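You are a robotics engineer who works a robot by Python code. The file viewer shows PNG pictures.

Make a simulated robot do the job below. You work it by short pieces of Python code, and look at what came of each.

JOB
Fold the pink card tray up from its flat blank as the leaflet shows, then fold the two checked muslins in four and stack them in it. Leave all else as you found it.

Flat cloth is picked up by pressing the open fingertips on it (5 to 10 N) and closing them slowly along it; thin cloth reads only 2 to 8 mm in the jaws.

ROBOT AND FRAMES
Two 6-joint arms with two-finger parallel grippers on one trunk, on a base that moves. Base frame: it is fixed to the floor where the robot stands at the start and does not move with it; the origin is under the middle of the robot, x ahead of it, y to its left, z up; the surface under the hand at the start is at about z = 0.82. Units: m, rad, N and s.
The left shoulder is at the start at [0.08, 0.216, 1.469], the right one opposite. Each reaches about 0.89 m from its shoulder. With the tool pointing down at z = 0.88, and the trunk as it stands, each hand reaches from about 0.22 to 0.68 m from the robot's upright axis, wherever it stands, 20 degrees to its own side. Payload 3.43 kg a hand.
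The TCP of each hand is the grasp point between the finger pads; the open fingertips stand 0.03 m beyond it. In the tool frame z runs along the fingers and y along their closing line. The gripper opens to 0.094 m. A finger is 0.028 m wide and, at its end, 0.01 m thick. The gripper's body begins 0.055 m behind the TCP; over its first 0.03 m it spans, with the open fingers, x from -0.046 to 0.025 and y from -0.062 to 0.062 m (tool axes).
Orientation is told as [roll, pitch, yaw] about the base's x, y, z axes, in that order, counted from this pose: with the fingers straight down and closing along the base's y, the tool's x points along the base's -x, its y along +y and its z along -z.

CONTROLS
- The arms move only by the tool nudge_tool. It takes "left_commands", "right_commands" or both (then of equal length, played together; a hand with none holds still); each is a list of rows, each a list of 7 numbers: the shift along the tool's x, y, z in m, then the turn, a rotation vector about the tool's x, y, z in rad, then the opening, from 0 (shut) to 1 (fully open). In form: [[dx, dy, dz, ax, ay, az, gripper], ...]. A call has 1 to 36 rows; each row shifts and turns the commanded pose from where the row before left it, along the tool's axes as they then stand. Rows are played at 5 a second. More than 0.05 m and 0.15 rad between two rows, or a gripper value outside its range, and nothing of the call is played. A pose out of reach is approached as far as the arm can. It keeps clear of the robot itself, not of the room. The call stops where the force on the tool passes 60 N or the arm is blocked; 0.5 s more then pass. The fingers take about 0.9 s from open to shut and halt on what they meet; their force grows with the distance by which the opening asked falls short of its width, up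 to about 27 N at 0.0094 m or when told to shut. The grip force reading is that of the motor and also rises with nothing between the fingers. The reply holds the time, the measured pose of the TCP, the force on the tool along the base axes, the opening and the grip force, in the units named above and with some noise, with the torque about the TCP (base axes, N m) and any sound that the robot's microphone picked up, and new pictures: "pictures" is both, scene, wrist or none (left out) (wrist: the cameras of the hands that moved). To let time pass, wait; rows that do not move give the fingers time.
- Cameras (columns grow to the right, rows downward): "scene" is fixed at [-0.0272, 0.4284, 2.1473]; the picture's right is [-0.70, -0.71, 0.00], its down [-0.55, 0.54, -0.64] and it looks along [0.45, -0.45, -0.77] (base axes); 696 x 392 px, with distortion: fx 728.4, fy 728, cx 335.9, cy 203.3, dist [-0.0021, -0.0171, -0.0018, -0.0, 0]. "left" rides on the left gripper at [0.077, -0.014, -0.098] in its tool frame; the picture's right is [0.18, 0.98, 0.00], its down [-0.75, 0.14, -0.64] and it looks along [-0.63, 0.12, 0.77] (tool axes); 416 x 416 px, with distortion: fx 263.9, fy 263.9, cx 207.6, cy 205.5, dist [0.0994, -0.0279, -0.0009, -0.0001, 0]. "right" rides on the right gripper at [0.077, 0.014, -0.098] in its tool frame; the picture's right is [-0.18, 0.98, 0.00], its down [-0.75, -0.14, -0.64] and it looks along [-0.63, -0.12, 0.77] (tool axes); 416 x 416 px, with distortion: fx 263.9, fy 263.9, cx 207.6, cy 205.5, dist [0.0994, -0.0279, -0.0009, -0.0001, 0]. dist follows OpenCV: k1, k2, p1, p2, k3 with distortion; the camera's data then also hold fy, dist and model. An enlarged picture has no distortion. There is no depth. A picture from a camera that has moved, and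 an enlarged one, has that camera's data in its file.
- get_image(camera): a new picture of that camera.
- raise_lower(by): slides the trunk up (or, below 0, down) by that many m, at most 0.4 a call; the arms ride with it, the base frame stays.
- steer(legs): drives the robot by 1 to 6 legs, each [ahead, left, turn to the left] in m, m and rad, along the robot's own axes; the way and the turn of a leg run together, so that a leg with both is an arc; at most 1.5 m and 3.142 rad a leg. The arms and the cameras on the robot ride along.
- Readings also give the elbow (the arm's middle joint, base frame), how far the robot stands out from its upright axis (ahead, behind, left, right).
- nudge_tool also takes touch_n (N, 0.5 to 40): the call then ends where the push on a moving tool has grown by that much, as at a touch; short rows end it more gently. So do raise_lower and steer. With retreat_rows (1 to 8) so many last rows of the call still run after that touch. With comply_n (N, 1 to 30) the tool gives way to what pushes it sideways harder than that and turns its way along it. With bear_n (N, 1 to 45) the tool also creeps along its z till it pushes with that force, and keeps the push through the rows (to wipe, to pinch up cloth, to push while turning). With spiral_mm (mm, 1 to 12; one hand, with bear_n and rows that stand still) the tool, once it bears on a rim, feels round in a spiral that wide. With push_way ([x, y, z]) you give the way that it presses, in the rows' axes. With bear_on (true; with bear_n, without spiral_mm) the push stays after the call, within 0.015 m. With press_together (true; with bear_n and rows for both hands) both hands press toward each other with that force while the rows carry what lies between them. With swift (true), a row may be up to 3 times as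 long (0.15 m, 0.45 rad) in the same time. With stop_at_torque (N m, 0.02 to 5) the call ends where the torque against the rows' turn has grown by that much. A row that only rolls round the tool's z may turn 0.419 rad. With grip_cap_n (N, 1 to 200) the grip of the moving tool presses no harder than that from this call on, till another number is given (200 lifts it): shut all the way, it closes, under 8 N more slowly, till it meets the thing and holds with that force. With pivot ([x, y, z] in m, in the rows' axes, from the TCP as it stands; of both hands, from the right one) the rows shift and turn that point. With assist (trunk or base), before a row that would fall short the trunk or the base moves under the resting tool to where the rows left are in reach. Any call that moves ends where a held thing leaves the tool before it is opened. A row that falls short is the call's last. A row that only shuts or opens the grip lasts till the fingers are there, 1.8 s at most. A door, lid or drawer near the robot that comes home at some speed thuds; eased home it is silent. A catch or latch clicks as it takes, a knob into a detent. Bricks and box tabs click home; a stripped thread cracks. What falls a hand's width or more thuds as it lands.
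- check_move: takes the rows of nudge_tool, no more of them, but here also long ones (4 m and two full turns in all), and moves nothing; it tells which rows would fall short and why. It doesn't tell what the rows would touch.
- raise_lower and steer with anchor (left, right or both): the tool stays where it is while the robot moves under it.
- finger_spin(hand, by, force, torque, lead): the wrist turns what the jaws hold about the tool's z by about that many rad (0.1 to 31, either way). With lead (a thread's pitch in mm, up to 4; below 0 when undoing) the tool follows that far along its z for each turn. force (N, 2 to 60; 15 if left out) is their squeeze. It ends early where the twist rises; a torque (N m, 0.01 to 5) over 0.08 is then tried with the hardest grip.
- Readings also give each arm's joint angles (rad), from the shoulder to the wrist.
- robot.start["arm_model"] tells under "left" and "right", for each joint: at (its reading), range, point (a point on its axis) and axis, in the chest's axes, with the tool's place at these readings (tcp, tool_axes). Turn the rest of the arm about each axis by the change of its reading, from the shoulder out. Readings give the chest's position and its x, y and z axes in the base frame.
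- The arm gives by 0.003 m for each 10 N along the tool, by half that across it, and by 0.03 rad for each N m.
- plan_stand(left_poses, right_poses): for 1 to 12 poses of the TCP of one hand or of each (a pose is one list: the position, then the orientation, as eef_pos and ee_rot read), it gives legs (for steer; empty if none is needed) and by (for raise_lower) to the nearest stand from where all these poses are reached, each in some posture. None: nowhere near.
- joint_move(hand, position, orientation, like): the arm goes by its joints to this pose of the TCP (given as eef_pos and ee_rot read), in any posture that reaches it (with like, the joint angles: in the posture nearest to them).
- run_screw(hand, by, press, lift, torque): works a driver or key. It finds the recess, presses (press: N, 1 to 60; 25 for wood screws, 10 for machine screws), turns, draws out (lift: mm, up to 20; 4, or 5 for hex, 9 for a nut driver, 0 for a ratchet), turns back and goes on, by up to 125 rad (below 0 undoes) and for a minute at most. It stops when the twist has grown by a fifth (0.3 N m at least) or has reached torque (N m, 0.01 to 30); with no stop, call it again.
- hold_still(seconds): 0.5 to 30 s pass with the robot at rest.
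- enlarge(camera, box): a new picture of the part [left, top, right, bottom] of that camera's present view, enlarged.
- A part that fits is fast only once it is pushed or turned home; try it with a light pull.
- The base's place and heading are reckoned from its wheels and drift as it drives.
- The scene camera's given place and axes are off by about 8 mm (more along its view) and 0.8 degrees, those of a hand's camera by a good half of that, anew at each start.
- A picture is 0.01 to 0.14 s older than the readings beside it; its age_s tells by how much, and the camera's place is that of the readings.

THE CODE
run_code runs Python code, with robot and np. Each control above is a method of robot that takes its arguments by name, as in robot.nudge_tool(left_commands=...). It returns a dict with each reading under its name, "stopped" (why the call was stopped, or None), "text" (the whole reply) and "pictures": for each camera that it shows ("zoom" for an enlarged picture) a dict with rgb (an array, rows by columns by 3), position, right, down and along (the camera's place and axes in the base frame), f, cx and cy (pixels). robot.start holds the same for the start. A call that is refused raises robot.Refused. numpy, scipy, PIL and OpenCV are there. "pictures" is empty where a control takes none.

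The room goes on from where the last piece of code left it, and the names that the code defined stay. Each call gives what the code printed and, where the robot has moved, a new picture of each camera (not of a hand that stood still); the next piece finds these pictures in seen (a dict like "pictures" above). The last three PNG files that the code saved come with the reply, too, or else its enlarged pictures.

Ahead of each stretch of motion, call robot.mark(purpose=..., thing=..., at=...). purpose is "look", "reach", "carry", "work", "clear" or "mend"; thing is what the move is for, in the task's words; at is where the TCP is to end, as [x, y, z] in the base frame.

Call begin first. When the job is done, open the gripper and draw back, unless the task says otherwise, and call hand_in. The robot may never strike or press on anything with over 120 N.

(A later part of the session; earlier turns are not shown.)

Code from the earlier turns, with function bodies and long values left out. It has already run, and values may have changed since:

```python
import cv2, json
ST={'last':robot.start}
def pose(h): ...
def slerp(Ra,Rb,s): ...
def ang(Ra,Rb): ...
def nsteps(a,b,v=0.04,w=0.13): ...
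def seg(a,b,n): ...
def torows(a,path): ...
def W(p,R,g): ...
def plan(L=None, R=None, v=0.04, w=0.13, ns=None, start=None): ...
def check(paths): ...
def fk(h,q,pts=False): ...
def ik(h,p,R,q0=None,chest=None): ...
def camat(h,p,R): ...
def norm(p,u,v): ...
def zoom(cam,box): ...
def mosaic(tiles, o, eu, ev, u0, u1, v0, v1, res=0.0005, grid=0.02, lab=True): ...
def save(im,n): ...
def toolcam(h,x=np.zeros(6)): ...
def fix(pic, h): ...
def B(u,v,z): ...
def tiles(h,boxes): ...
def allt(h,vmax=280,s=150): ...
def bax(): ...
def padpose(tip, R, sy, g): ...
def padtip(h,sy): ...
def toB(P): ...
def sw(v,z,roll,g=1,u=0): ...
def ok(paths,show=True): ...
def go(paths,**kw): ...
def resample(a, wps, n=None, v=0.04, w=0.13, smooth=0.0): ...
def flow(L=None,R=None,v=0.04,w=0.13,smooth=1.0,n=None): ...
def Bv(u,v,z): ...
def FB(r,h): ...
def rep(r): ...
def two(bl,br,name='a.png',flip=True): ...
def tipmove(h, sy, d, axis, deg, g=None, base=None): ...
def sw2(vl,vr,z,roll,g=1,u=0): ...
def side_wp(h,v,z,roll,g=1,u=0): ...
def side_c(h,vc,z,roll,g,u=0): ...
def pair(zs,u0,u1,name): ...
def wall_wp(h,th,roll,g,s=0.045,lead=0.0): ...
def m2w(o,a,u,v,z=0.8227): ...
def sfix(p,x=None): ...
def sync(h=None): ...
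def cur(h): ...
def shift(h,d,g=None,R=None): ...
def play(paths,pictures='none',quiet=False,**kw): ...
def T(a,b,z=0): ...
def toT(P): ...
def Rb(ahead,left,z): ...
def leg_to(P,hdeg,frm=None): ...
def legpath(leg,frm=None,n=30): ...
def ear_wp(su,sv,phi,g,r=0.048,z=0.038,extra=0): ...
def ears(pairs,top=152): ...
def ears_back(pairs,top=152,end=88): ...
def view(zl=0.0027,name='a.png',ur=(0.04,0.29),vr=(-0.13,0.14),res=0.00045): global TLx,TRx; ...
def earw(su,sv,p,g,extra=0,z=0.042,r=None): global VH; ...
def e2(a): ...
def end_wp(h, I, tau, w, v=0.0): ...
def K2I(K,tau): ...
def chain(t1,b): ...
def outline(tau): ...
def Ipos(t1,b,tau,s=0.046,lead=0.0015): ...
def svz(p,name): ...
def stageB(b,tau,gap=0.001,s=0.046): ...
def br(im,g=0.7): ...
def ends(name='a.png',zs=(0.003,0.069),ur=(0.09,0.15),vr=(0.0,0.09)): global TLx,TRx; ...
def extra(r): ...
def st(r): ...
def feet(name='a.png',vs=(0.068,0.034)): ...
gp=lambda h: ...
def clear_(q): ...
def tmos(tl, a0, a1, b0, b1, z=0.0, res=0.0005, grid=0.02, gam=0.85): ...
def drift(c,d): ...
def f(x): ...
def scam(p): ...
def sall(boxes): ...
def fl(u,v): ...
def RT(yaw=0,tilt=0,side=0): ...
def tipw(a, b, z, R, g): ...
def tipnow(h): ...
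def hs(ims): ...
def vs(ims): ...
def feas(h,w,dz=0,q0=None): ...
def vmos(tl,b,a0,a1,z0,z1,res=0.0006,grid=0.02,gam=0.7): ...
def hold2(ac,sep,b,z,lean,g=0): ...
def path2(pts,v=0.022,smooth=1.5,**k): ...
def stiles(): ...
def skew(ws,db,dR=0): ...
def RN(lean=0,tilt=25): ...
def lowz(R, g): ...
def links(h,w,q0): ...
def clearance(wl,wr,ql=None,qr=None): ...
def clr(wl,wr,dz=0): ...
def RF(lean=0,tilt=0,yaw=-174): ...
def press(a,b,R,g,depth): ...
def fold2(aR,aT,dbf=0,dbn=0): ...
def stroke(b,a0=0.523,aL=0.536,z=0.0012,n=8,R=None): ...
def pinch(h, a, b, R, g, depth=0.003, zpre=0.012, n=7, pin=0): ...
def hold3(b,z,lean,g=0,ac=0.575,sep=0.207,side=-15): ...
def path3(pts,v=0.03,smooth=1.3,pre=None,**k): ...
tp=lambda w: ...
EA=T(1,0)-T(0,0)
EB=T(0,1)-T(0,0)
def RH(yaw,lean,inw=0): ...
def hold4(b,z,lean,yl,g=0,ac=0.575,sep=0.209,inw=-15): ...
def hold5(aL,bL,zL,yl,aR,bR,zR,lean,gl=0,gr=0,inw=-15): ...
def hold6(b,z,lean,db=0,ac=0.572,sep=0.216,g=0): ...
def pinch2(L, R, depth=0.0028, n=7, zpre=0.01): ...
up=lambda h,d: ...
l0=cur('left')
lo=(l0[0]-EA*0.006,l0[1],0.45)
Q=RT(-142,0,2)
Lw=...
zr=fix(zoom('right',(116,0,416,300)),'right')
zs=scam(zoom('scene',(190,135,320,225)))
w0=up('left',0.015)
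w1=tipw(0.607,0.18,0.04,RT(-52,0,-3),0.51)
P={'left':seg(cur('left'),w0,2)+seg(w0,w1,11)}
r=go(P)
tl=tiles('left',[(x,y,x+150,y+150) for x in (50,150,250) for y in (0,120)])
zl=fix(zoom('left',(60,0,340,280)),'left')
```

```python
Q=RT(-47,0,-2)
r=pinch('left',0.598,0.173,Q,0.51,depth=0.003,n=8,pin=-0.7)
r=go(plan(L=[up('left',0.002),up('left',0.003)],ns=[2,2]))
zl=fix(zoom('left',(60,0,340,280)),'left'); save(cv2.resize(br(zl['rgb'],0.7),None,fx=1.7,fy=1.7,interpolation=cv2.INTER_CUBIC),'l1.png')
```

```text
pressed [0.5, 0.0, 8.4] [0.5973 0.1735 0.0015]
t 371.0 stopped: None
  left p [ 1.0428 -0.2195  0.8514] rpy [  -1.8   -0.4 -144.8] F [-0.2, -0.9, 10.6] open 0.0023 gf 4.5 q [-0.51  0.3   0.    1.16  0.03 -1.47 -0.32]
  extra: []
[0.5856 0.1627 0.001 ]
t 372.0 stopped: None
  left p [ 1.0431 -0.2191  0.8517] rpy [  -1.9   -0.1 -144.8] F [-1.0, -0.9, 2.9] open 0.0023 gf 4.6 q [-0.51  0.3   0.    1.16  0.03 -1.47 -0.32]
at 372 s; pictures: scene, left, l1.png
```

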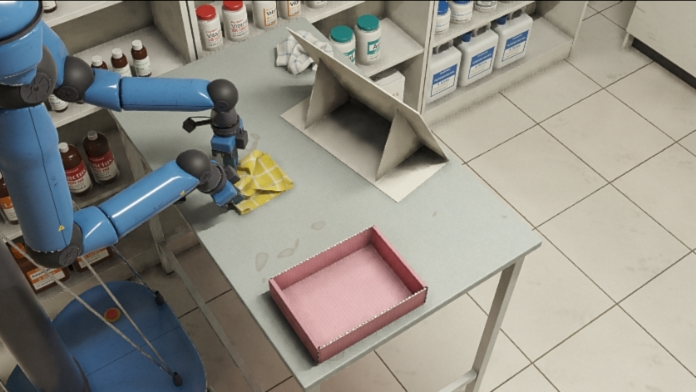

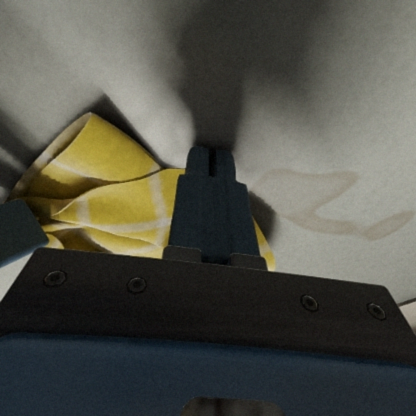

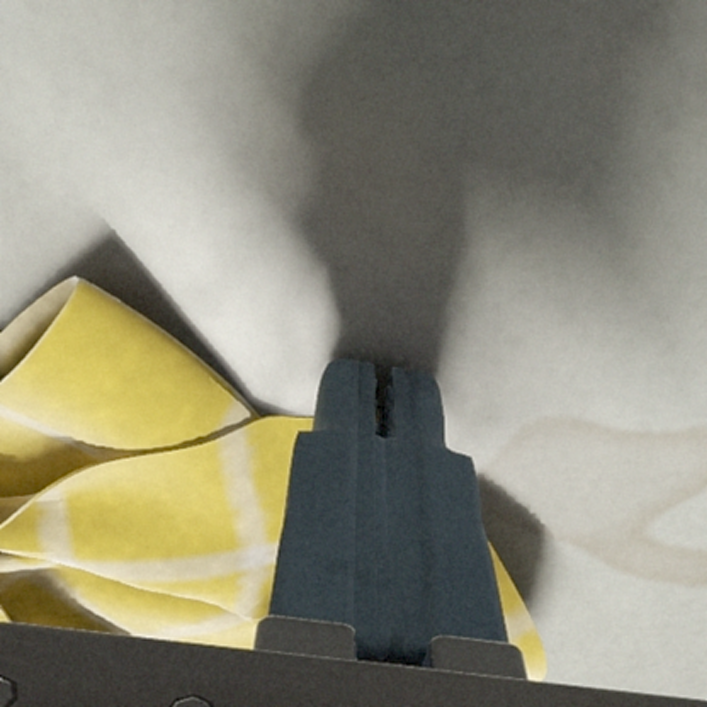

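```python
robot.mark(purpose='work',thing='yellow checked muslin, second fold',at=list(T(0.47,0.225,0.05)))
w0=up('left',0.008); w1=tipw(0.575,0.172,0.045,RT(-35,0,0),0)
r=go({'left':seg(cur('left'),w0,2)+seg(w0,w1,3)})
zl=fix(zoom('left',(60,20,340,300)),'left'); zr=fix(zoom('right',(186,0,416,230)),'right')
save(np.hstack([cv2.resize(br(x['rgb'],0.7),None,fx=1.5,fy=1.5,interpolation=cv2.INTER_CUBIC) for x in (zl,zr)]),'l1.png')
zs=scam(zoom('scene',(190,135,320,225))); save(br(zs['rgb'],0.8),'s1.png')
```

```text
t 373.4 stopped: None
  left p [ 1.0297 -0.2268  0.8944] rpy [   0.3    0.2 -132.8] F [-0.6, -0.8, -0.6] open 0.0023 gf 5.3 q [-0.54  0.32  0.    1.26 -0.   -1.59 -0.08]
at 373 s; pictures: scene, left, l1.png, s1.png
```

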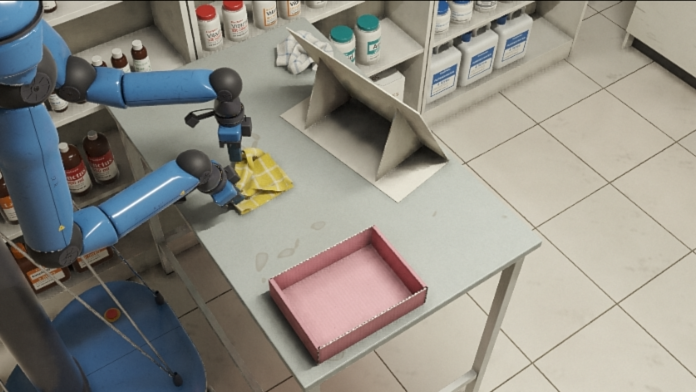

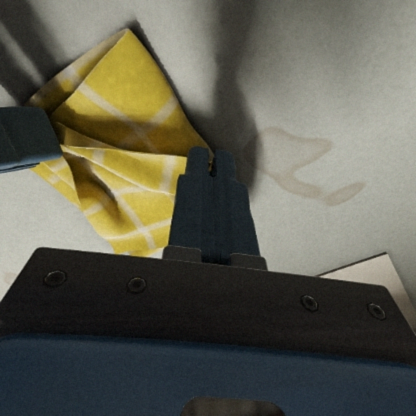

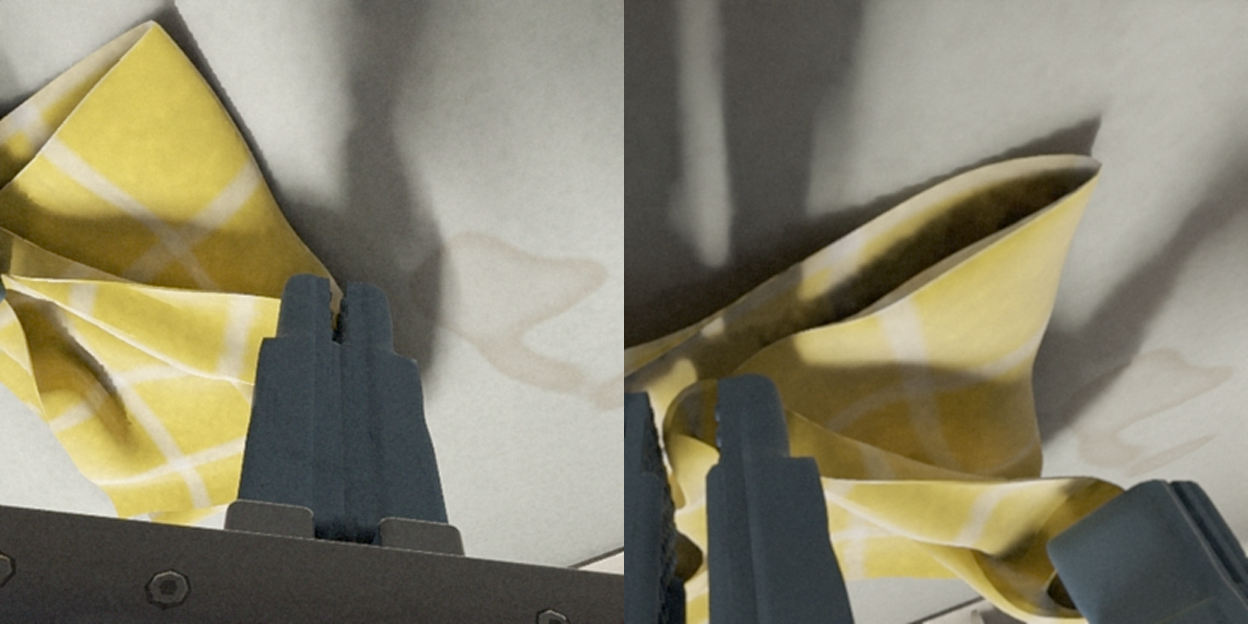

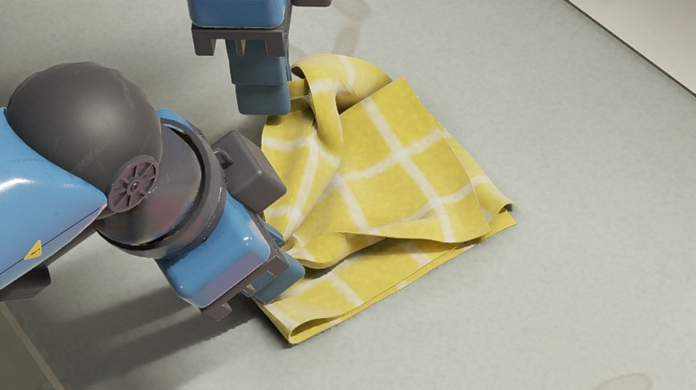

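```python
w1=tipw(0.54,0.195,0.055,RT(5,0,0),0)
print(clr(w1,cur('right')))
for y_ in (45,70,90): print(y_,clr(tipw(0.475,0.215,0.018,RH(y_,8,-12),0),cur('right')),feas('left',tipw(0.475,0.215,0.018,RH(y_,8,-12),0)))
r=go({'left':seg(cur('left'),w1,5)})
zl=fix(zoom('left',(60,20,340,300)),'left'); zr=fix(zoom('right',(186,0,416,230)),'right')
save(np.hstack([cv2.resize(br(x['rgb'],0.7),None,fx=1.5,fy=1.5,interpolation=cv2.INTER_CUBIC) for x in (zl,zr)]),'l1.png')
zs=scam(zoom('scene',(190,135,320,225))); save(br(zs['rgb'],0.8),'s1.png')
```

```text
(0.015, 0.0, 1.12, 0.66)
45 (0.016, 0.044, 0.03, -2.0) (array([-0.6097,  0.4741,  0.    ,  0.926 ,  0.101 , -1.1684,  1.3511]), np.float64(1.314942903794532e-10))
70 (-0.025, 0.168, 0.03, -3.0) (array([-0.6097,  0.474 ,  0.    ,  0.9262,  0.101 , -1.1684,  1.7875]), np.float64(3.5623807005127263e-09))
90 (-0.061, 0.156, 0.03, -3.0) (array([-0.6098,  0.474 ,  0.    ,  0.9262,  0.101 , -1.1684,  2.1366]), np.float64(7.718631102654175e-09))
t 374.9 stopped: None
  left p [ 0.9916 -0.245   0.9043] rpy [  0.3   0.  -92.8] F [1.8, -2.0, 1.4] open 0.0023 gf 4.5 q [-0.57  0.45  0.    1.11 -0.   -1.56  0.66]
at 375 s; pictures: scene, left, l1.png, s1.png
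```

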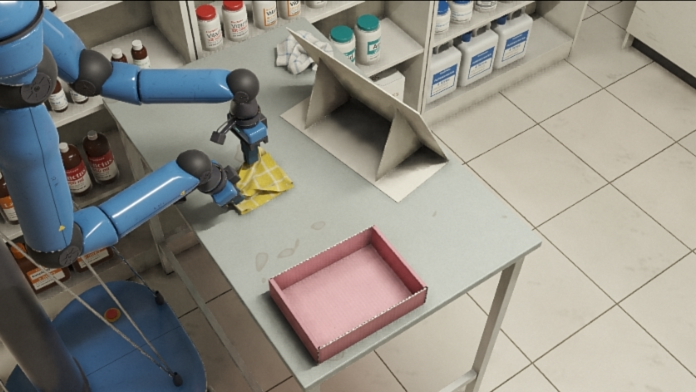

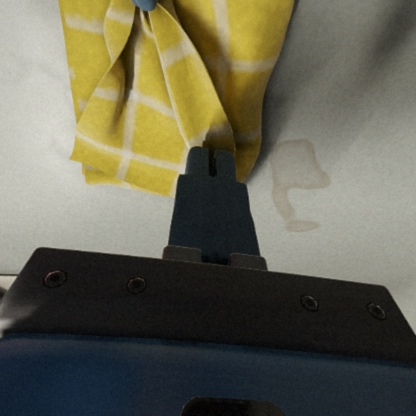

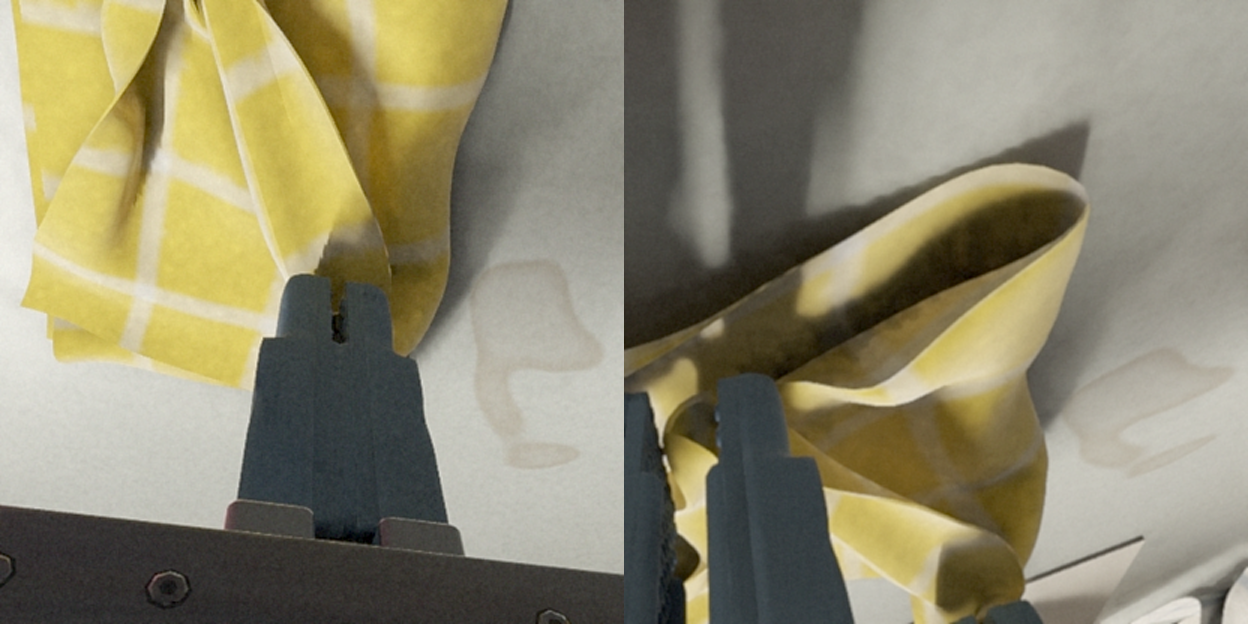

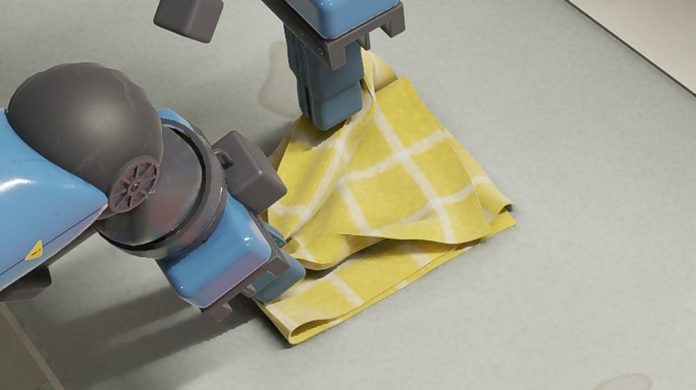

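```python
def clr2(wl,wr,dz=0):
    ql,el=feas('left',wl,dz); qr,er=feas('right',wr,dz)
    sv_=ST['last']; r=dict(sv_); r['chest position']=list(np.array(sv_['chest position'])+[0,0,dz]); ST['last']=r
    try: c=clearance(wl,wr,ql,qr)[0]
    finally: ST['last']=sv_
    return round(float(c),3),round(float(max(el,er)),3)
r0=cur('right'); ro=(r0[0]-EA*0.008,r0[1],0.45)
Rw=[tipw(0.47,0.105,0.05,RN(12,28),0.45),tipw(0.45,0.05,0.075,RT(-25,25,5),0.5),tipw(0.44,0.03,0.08,RT(-45,15,15),0.55)]
l0=cur('left')
Lw=[tipw(0.52,0.203,0.055,RH(25,0,-3),0),tipw(0.485,0.214,0.042,RH(58,0,-8),0),tipw(0.463,0.218,0.018,RH(86,0,-12),0)]
Pr=seg(r0,ro,3)+[ro]+resample(ro,Rw,9,0.025,0.14,1.0); Pl=[l0]*7+resample(l0,Lw,12,0.025,0.14,1.0); Pr+=[Pr[-1]]*(len(Pl)-len(Pr))
cl=[clr2(x,y) for x,y in zip(Pl[::2],Pr[::2])]; print(cl)
if min(c[0] for c in cl)>0.008:
    robot.mark(purpose='work',thing='yellow checked muslin, second fold',at=list(Lw[-1][0]))
    r=go({'left':Pl,'right':Pr}); extra(r)
    zl=fix(zoom('left',(0,20,416,300)),'left'); save(cv2.resize(br(zl['rgb'],0.7),None,fx=1.7,fy=1.7,interpolation=cv2.INTER_CUBIC),'l1.png')
    zs=scam(zoom('scene',(190,135,320,225))); save(br(zs['rgb'],0.8),'s1.png')
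```

```text
[(0.016, 0.0), (0.018, 0.0), (0.015, 0.0), (0.021, 0.0), (0.038, 0.0), (0.061, 0.0), (0.084, 0.0), (0.106, 0.0), (0.11, 0.0), (0.107, 0.0)]
t 379.0 stopped: None
  left p [ 0.919  -0.2588  0.8668] rpy [ -0.7  11.7 -11.9] F [-0.2, 0.6, 0.7] open 0.0023 gf 4.5 q [-0.59  0.65  0.    0.62  0.19 -1.16  2.03]
  right p [ 0.9165 -0.0576  0.9275] rpy [  15.5  -14.3 -146.6] F [-1.4, 1.2, 0.5] open 0.0517 gf 0.1 q [-0.32 -0.48  0.    2.15 -0.12 -1.33  1.14]
  extra: []
at 379 s; pictures: scene, right, left, l1.png, s1.png
```

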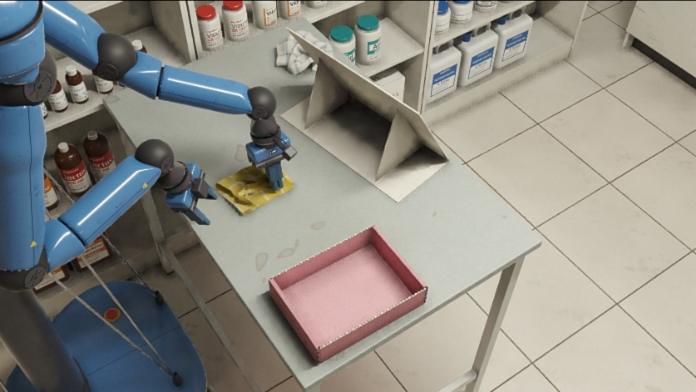

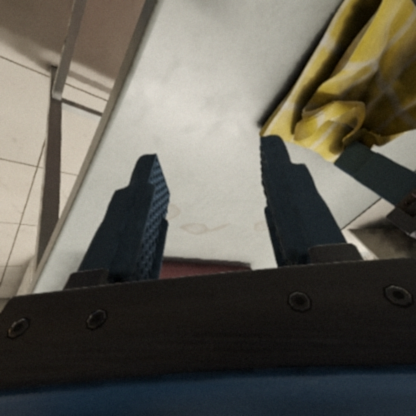

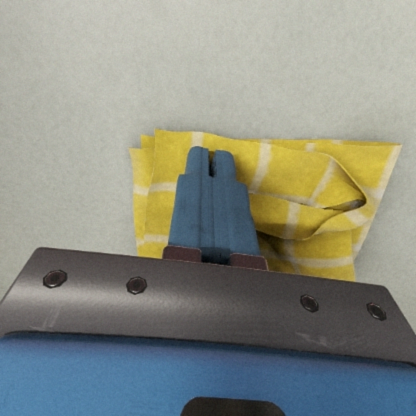

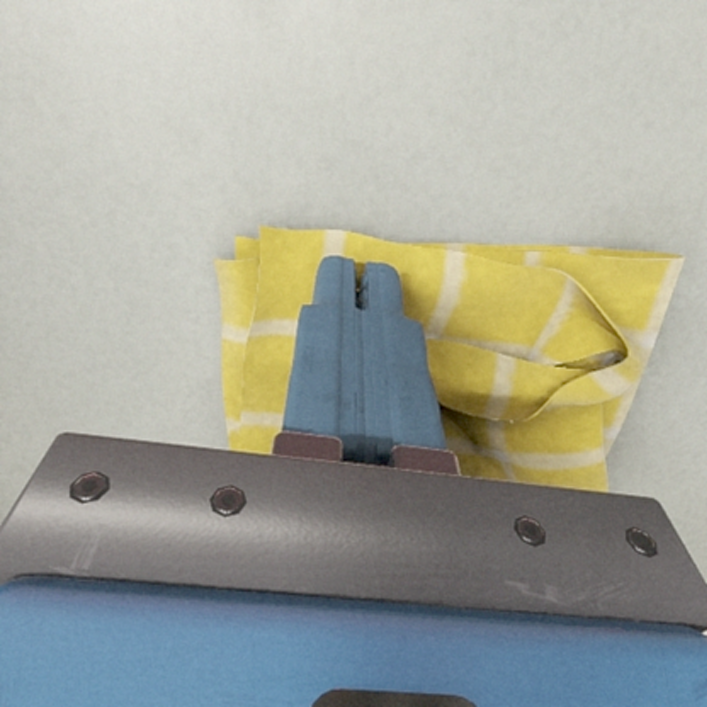

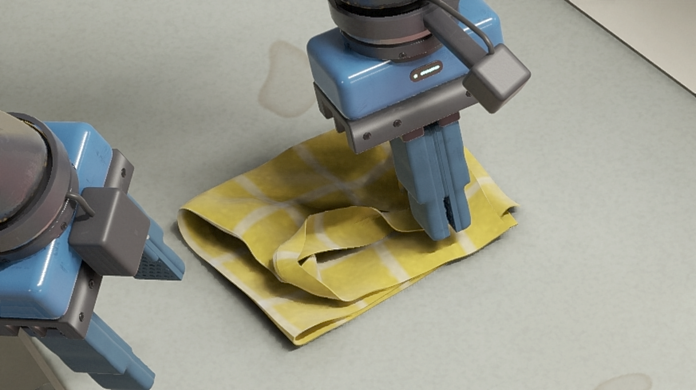

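```python
zs=scam(zoom('scene',(208,165,300,222))); save(br(zs['rgb'],0.9),'s1.png')
zl=fix(zoom('left',(256,120,416,280)),'left'); zr=fix(zoom('right',(256,30,416,190)),'right')
save(np.hstack([cv2.resize(br(x['rgb'],0.7),None,fx=1.5,fy=1.5,interpolation=cv2.INTER_CUBIC) for x in (zl,zr)]),'l1.png')
tl=tiles('left',[(x,y,x+150,y+150) for x in (110,266) for y in (110,)])
save(np.hstack([tmos(tl,0.43,0.60,0.08,0.28,z=0.012,res=0.0003,grid=0.01),tmos([zs],0.43,0.60,0.08,0.28,z=0.012,res=0.0003,grid=0.01)]),'m.png')
```

```text
at 379 s; pictures: s1.png, l1.png, m.png
```

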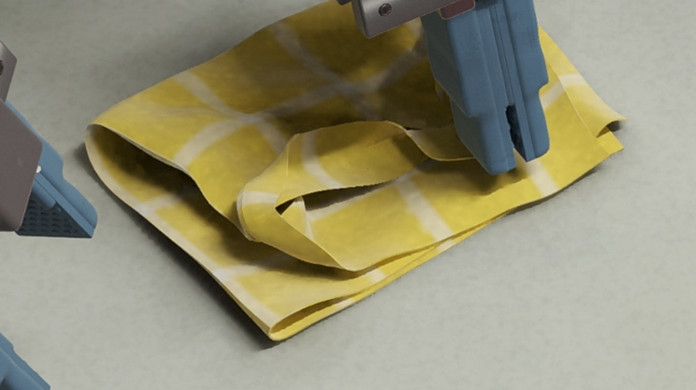

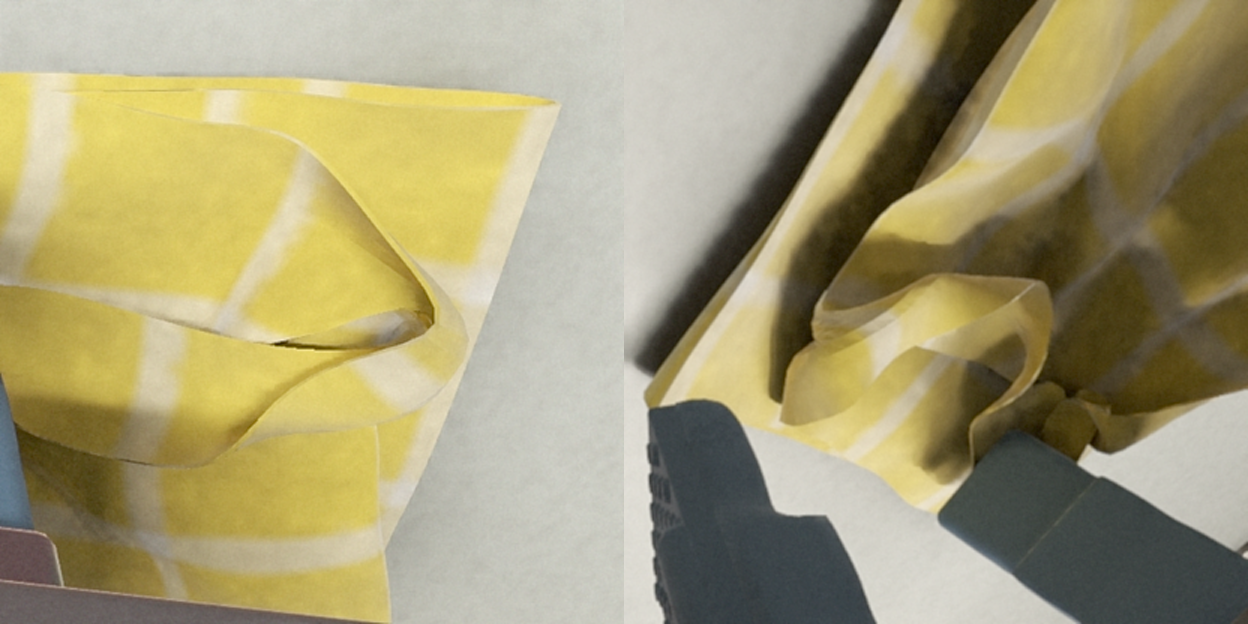

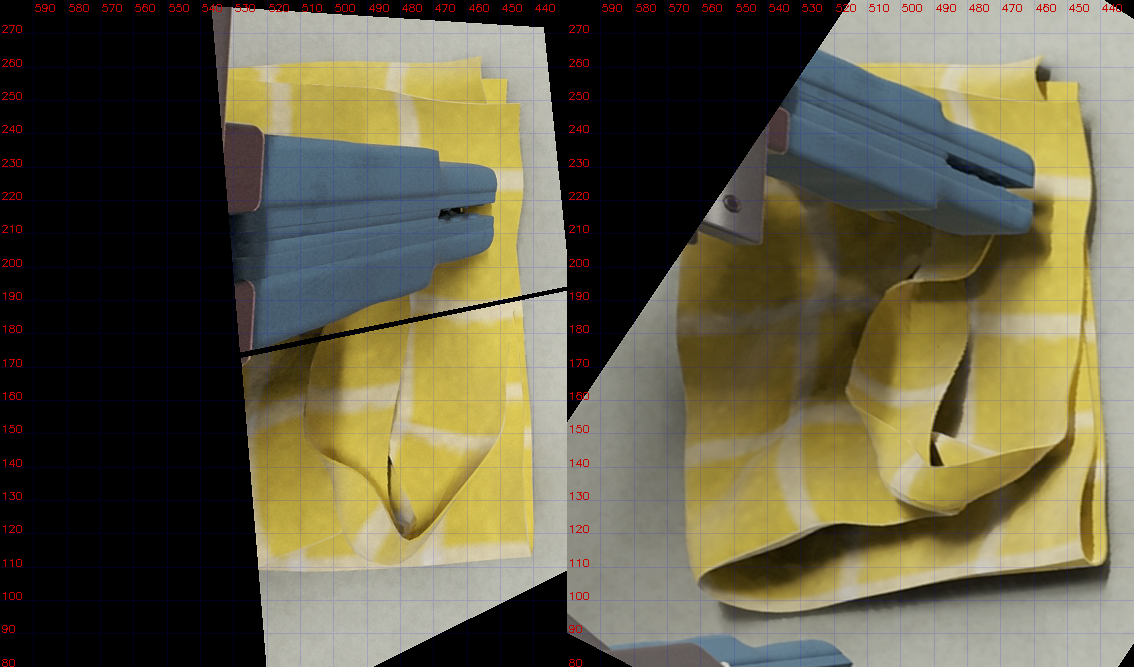

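```python
def stroke2(a,b,R,side,zp=0.003,n=8,gmax=1.0,g0=0.0):
    # the pad of the finger on the tool's 'side'*y stays at (a,b), its lowest corner at zp; the other finger sweeps away
    w=[]; y=R[:,1]; dz=0.014*abs(R[2,0])
    for s in np.linspace(g0,gmax,n+1):
        p=T(a,b,zp+dz)-side*y*0.047*s
        w.append((p-R[:,2]*0.03,R,s))
    return w
Q=RT(-12,42,-4); S=stroke2(0.537,0.152,Q,+1)
pre=(S[0][0]+np.array([0,0,0.035]),Q,0.0)
Pa=resample(cur('right'),[tipw(0.50,0.10,0.07,RT(-25,33,3),0.2),pre],None,0.03,0.14,1.0)+seg(pre,S[0],4)
print([clr2(cur('left'),x) for x in (Pa+S)[::2]])
```

```text
[(0.088, 0.0), (0.043, 0.0), (0.028, 0.0), (0.032, 0.0), (0.032, 0.0), (0.033, 0.0), (0.033, 0.0), (0.034, 0.0), (0.036, 0.0), (0.035, 0.0)]
at 379 s; pictures: none, as the robot has not moved
```

```python
robot.mark(purpose='work',thing='yellow checked muslin, smoothing the turned edge',at=list(S[-1][0]))
r=go({'right':Pa+[S[0]]+S[1:]+[S[-1]]*2}); extra(r); print(tipnow('right'))
zs=scam(zoom('scene',(200,150,320,230))); save(br(zs['rgb'],0.9),'s1.png')
zl=fix(zoom('left',(116,60,416,300)),'left'); zr=fix(zoom('right',(60,0,400,300)),'right')
save(np.hstack([cv2.resize(br(x['rgb'],0.7),None,fx=1.5,fy=1.5,interpolation=cv2.INTER_CUBIC) for x in (zl,zr)]),'l1.png')
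```

```text
t 383.6 stopped: None
  right p [ 0.9586 -0.1682  0.8573] rpy [  -4.9  -41.9 -106.2] F [-0.2, 1.1, 2.5] open 0.094 gf 0.0 q [-0.6  -0.2   0.    1.61 -0.66 -0.99  1.03]
  extra: []
[0.4905 0.1432 0.0146]
at 384 s; pictures: scene, right, s1.png, l1.png
```

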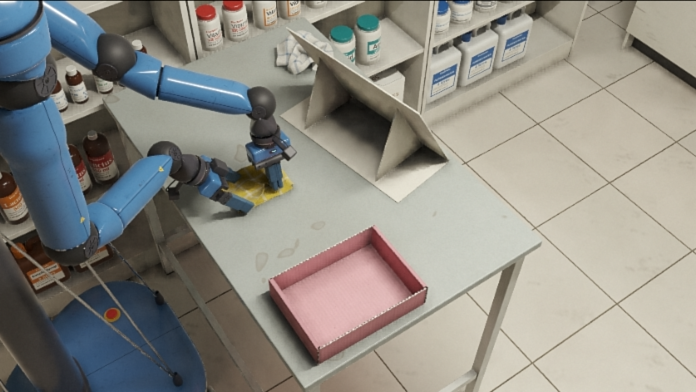

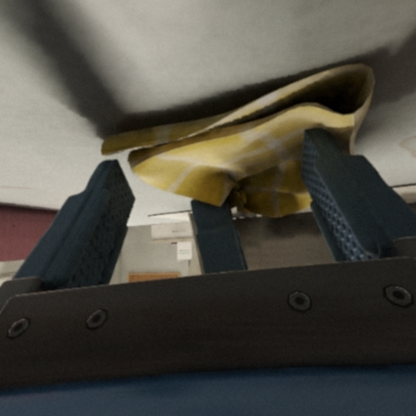

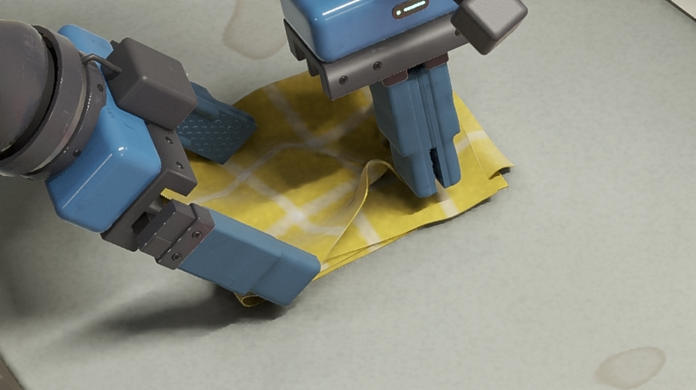

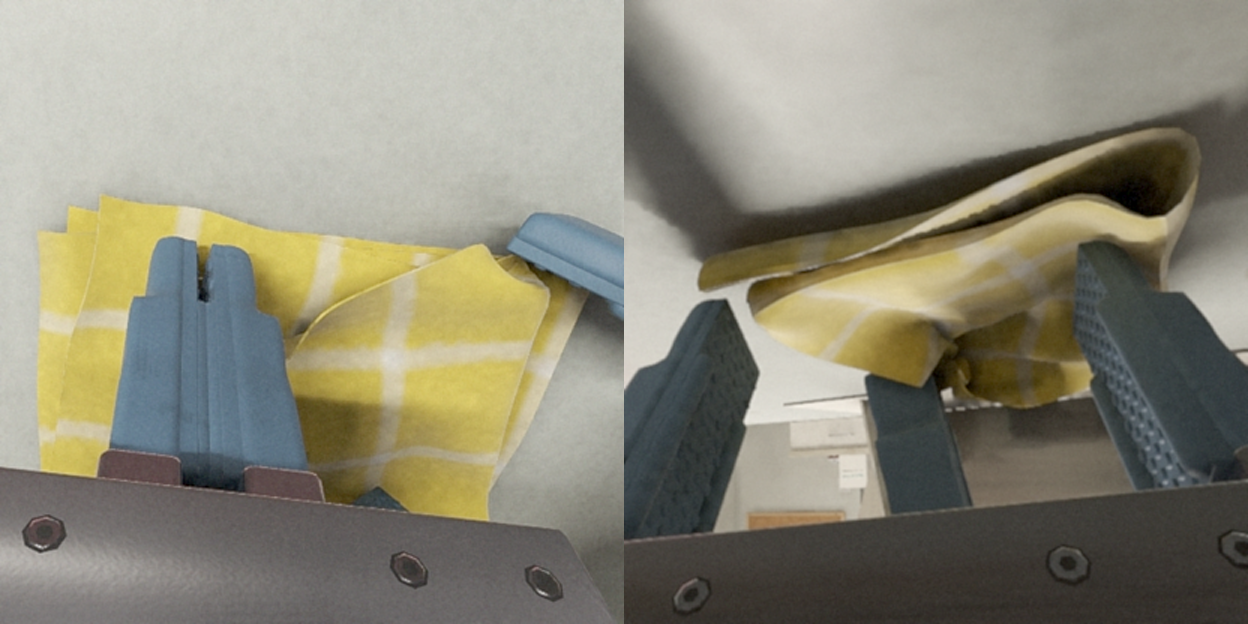

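```python
l0=cur('left'); lo=(l0[0]+EB*0.016-EA*0.003,l0[1],0.55)
Lw=[tipw(0.466,0.238,0.06,RH(80,3,-8),0.55),tipw(0.49,0.235,0.08,RH(50,0,-5),0.4)]
P={'left':seg(l0,lo,4)+[lo]+resample(lo,Lw,None,0.025,0.14,1.0)}
print([clr2(x,cur('right'))[0] for x in P['left'][::2]])
robot.mark(purpose='clear',thing='yellow checked muslin',at=list(Lw[-1][0]))
r=go(P); extra(r)
zs=scam(zoom('scene',(200,150,320,230))); save(br(zs['rgb'],0.9),'s1.png')
zl=fix(zoom('left',(80,40,340,300)),'left'); zr=fix(zoom('right',(90,30,390,280)),'right')
save(np.hstack([cv2.resize(br(x['rgb'],0.7),None,fx=1.5,fy=1.5,interpolation=cv2.INTER_CUBIC) for x in (zl,zr)]),'l1.png')
```

```text
[0.039, 0.047, 0.051, 0.062, 0.07, 0.08]
t 386.3 stopped: None
  left p [ 0.9403 -0.2777  0.9292] rpy [ -3.1   3.7 -48.3] F [0.9, -0.8, 3.2] open 0.0376 gf 0.0 q [-0.58  0.62  0.    0.9   0.07 -1.47  1.44]
  extra: []
at 386 s; pictures: scene, left, s1.png, l1.png
```

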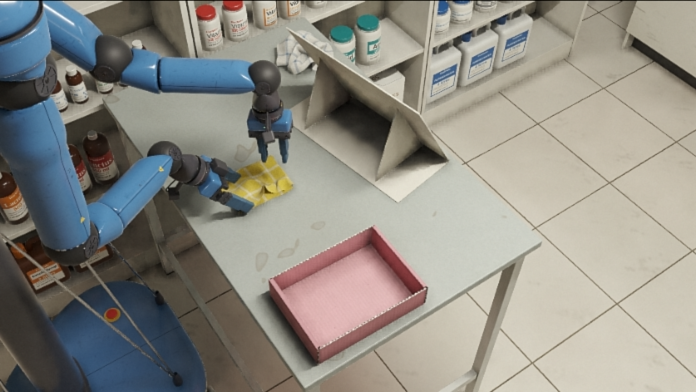

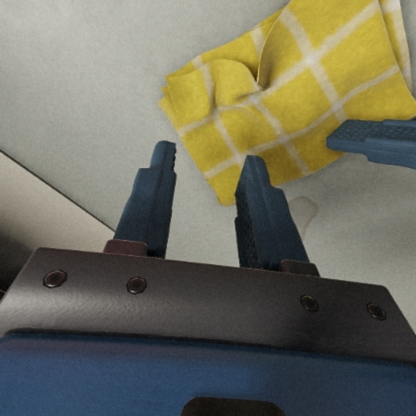

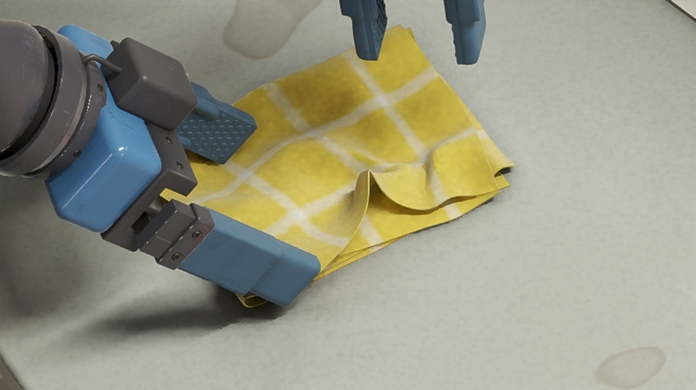

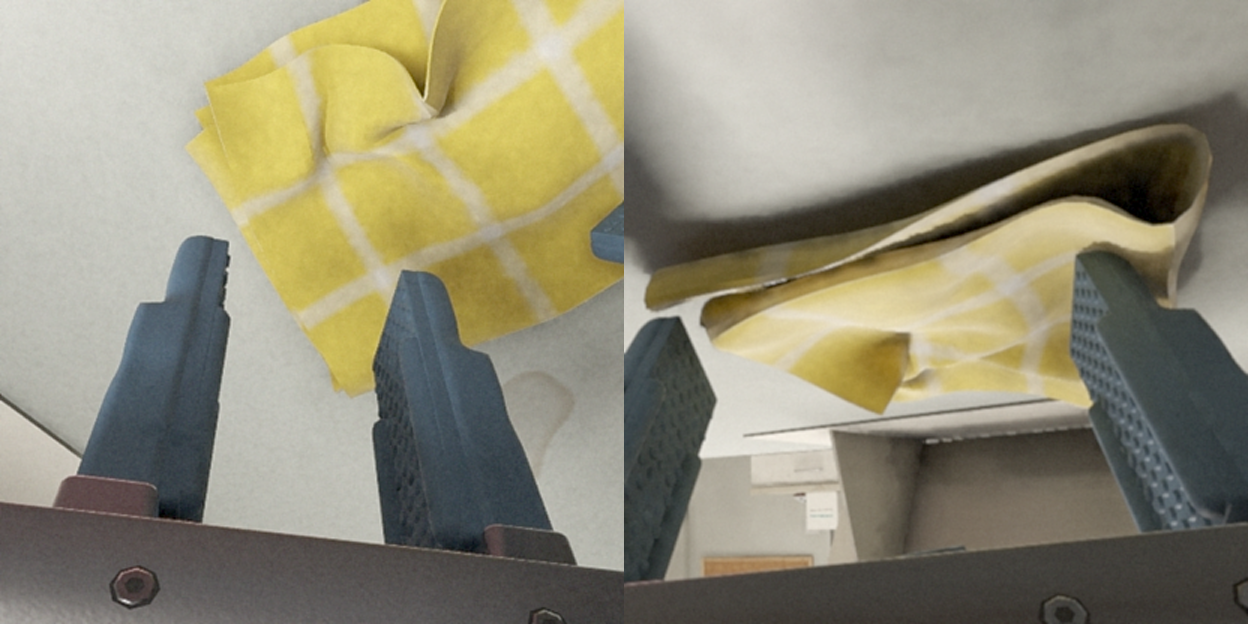

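```python
r0=cur('right'); w0=(r0[0]+np.array([0,0,0.025]),r0[1],1.0)
Rw=[tipw(0.505,0.128,0.055,RT(-90,0,3),0.72)]
Lw=[tipw(0.62,0.25,0.13,RT(30,8,0),0.4),tipw(0.81,0.33,0.15,RT(0,35,0),0.45)]
Pr=seg(r0,w0,2)+resample(w0,Rw,12,0.03,0.14,1.0); Pl=resample(cur('left'),Lw,14,0.04,0.14,1.0)
cl=[clr2(x,y) for x,y in zip(Pl[::2],Pr[::2])]; print(cl)
if min(c[0] for c in cl)>0.01:
    robot.mark(purpose='reach',thing='near edge of the folded yellow muslin',at=list(Rw[-1][0]))
    r=go({'left':Pl,'right':Pr}); extra(r)
    tr=tiles('right',[(x,y,x+150,y+150) for x in (60,160,266) for y in (0,110)])
    zs=scam(zoom('scene',(200,150,320,230))); save(br(zs['rgb'],0.9),'s1.png')
    save(np.hstack([tmos(tr,0.43,0.60,0.07,0.28,z=0.006,res=0.0003,grid=0.01),tmos([zs],0.43,0.60,0.07,0.28,z=0.006,res=0.0003,grid=0.01)]),'m.png')
```

```text
[(0.08, 0.0), (0.079, 0.0), (0.066, 0.0), (0.061, 0.0), (0.082, 0.0), (0.104, 0.0), (0.143, 0.0)]
t 389.7 stopped: None
  left p [ 1.2436 -0.3984  0.9944] rpy [  0.4 -35.2 -98.3] F [-0.1, -2.8, 0.3] open 0.0407 gf 0.0 q [-0.01  0.2   0.    1.63 -0.01 -1.22  0.  ]
  right p [ 0.9665 -0.173   0.9041] rpy [  2.7   0.2 172.4] F [-2.0, 1.5, 0.3] open 0.067 gf 0.0 q [-0.34  0.04  0.    1.68 -0.01 -1.66  1.9 ]
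  extra: []
at 390 s; pictures: scene, right, left, s1.png, m.png
```

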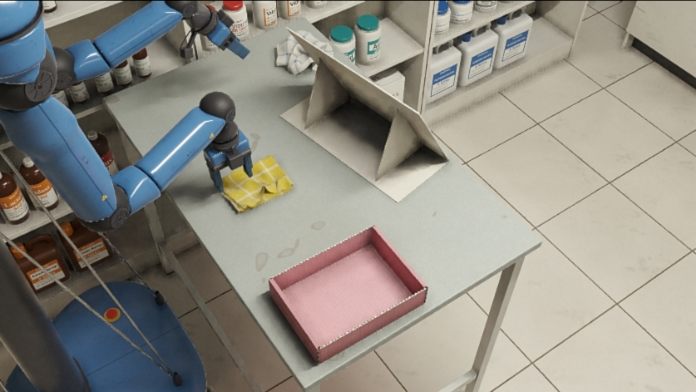

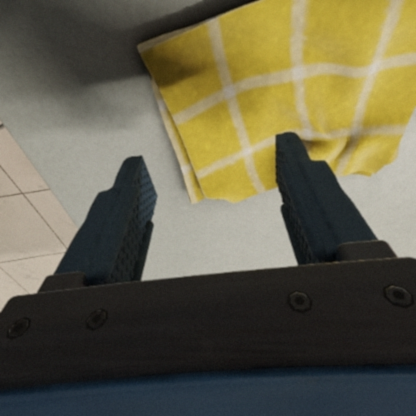

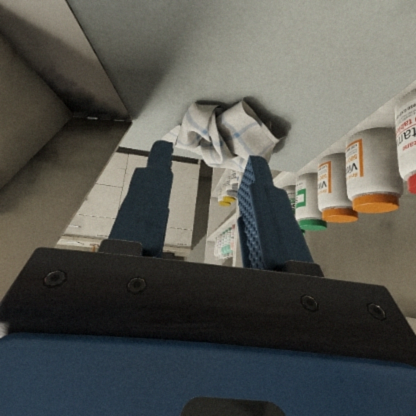

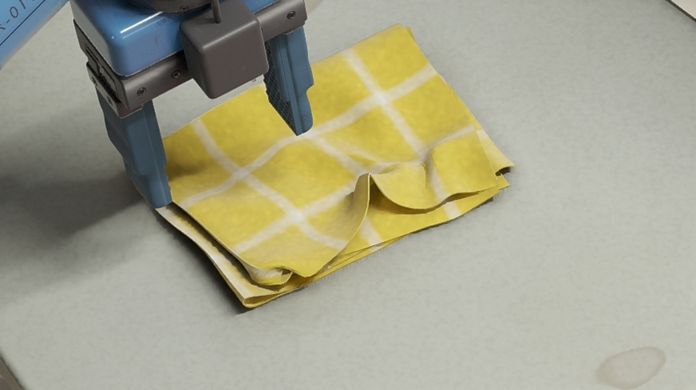

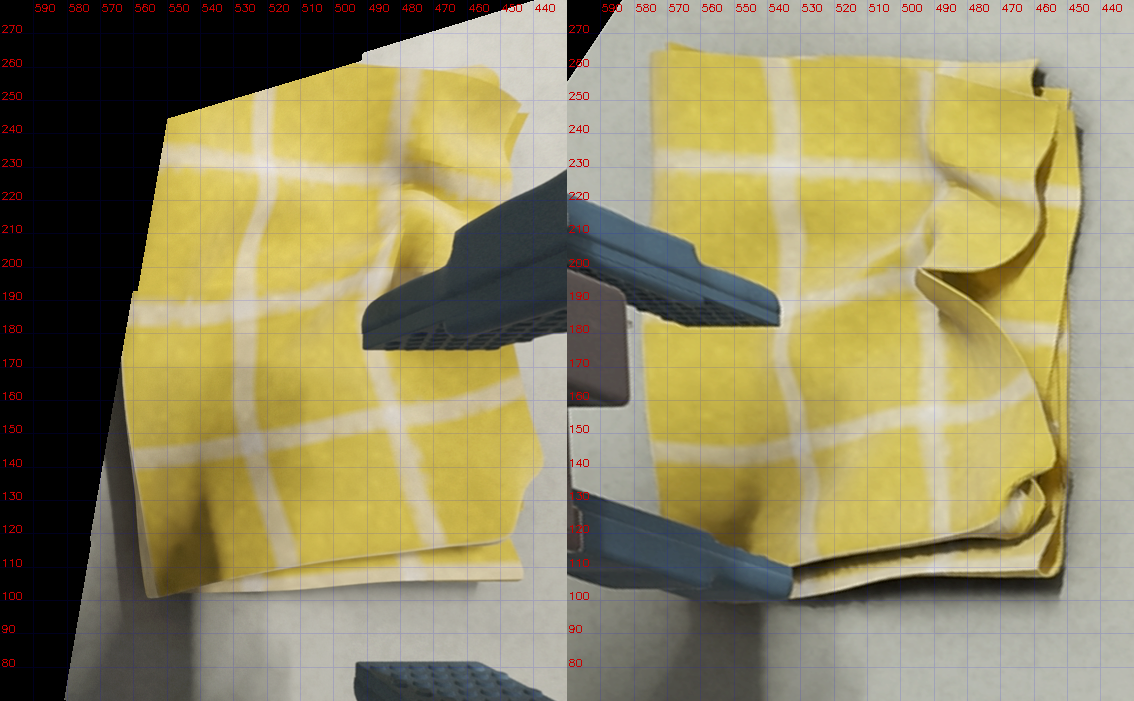

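```python
Q=RT(-90,0,3)
robot.mark(purpose='reach',thing='near edge of the folded yellow muslin',at=list(T(0.505,0.155,0.03)))
r=pinch('right',0.505,0.130,Q,0.68,depth=0.0022,zpre=0.016,n=10,pin=+0.85)
zr=fix(zoom('right',(100,30,330,260)),'right'); a_=cv2.resize(br(zr['rgb'],0.7),None,fx=1.5,fy=1.5,interpolation=cv2.INTER_CUBIC)
r=go(plan(R=[up('right',0.002),up('right',0.004),up('right',0.004)],ns=[2,2,2]))
zr=fix(zoom('right',(100,30,330,260)),'right'); save(np.hstack([a_,cv2.resize(br(zr['rgb'],0.7),None,fx=1.5,fy=1.5,interpolation=cv2.INTER_CUBIC)]),'r1.png')
zs=scam(zoom('scene',(210,155,310,220))); save(br(zs['rgb'],0.9),'s1.png')
```

```text
pressed [-2.7, 0.5, 7.2] [0.5044 0.1311 0.0016]
t 393.7 stopped: None
  right p [ 0.963  -0.2015  0.8521] rpy [  2.9   0.2 172.3] F [-2.5, 2.0, 6.2] open 0.0086 gf 4.8 q [-0.31  0.12  0.    1.41 -0.01 -1.48  1.88]
  extra: []
[0.505  0.1578 0.0017]
t 395.0 stopped: None
  right p [ 0.9625 -0.2019  0.8533] rpy [  2.8   0.2 172.3] F [-2.4, 1.6, 0.2] open 0.0065 gf 26.5 q [-0.31  0.12  0.    1.41 -0.01 -1.49  1.88]
at 395 s; pictures: scene, right, r1.png, s1.png
```

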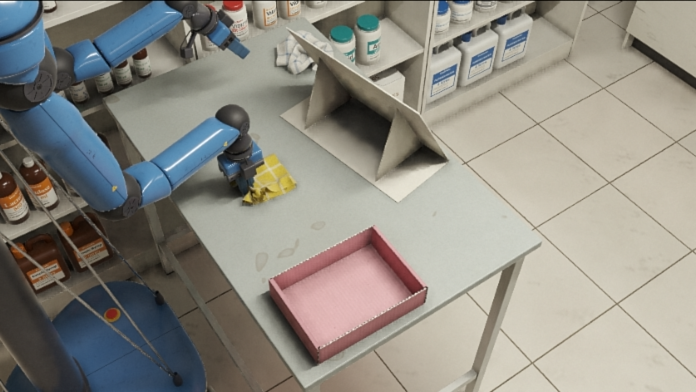

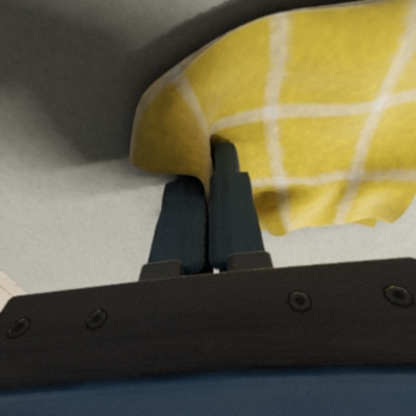

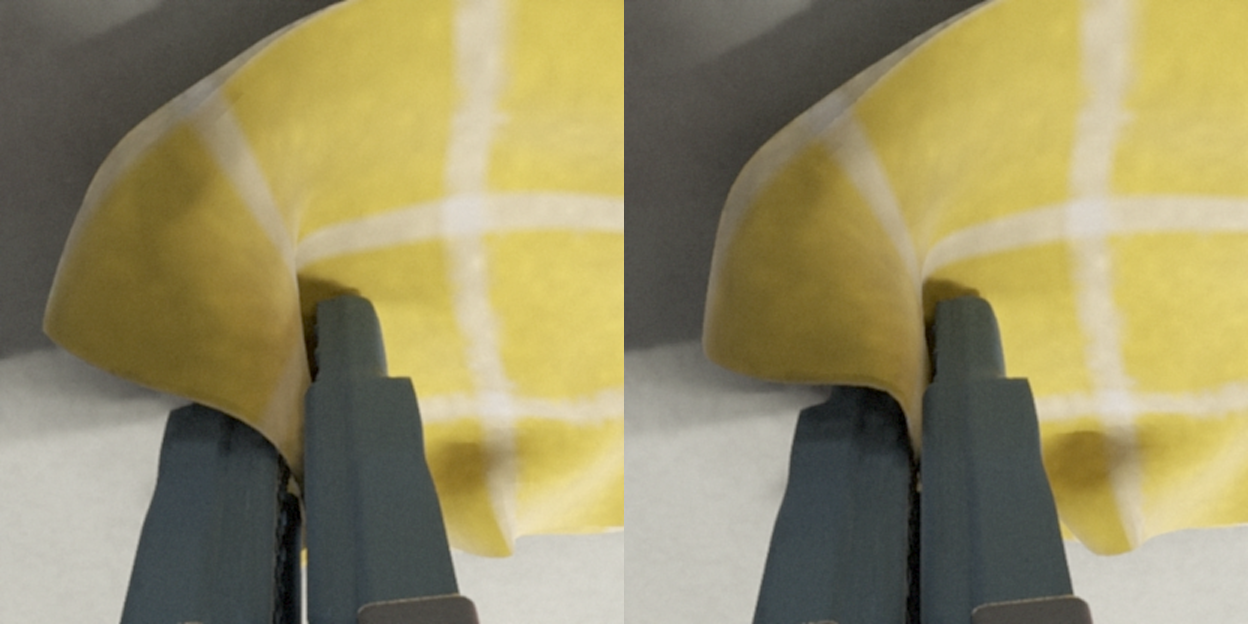

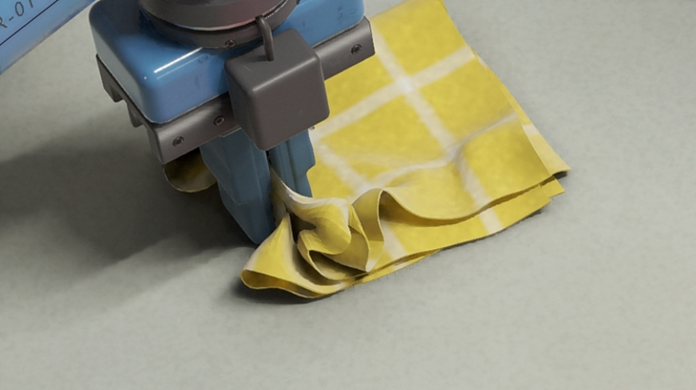

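```python
robot.mark(purpose='carry',thing='folded yellow checked muslin',at=list(T(0.119,0.168,0.04)))
r=go(plan(R=[tipw(0.505,0.16,0.014,RT(-90,0,5),0),tipw(0.49,0.19,0.062,RT(-90,0,16),0)],v=[0.006,0.018])); extra(r)
zr=fix(zoom('right',(90,0,390,300)),'right'); save(cv2.resize(br(zr['rgb'],0.6),None,fx=1.5,fy=1.5,interpolation=cv2.INTER_CUBIC),'r1.png')
zs=scam(zoom('scene',(215,140,325,215))); save(br(zs['rgb'],0.8),'s1.png')
```

```text
t 396.7 stopped: None
  right p [ 0.9441 -0.2257  0.911 ] rpy [ 15.9   0.1 172.3] F [-1.5, 0.9, 0.8] open 0.0065 gf 27.0 q [-0.29  0.04  0.    1.66 -0.08 -1.44  1.86]
  extra: []
at 397 s; pictures: scene, right, r1.png, s1.png
```

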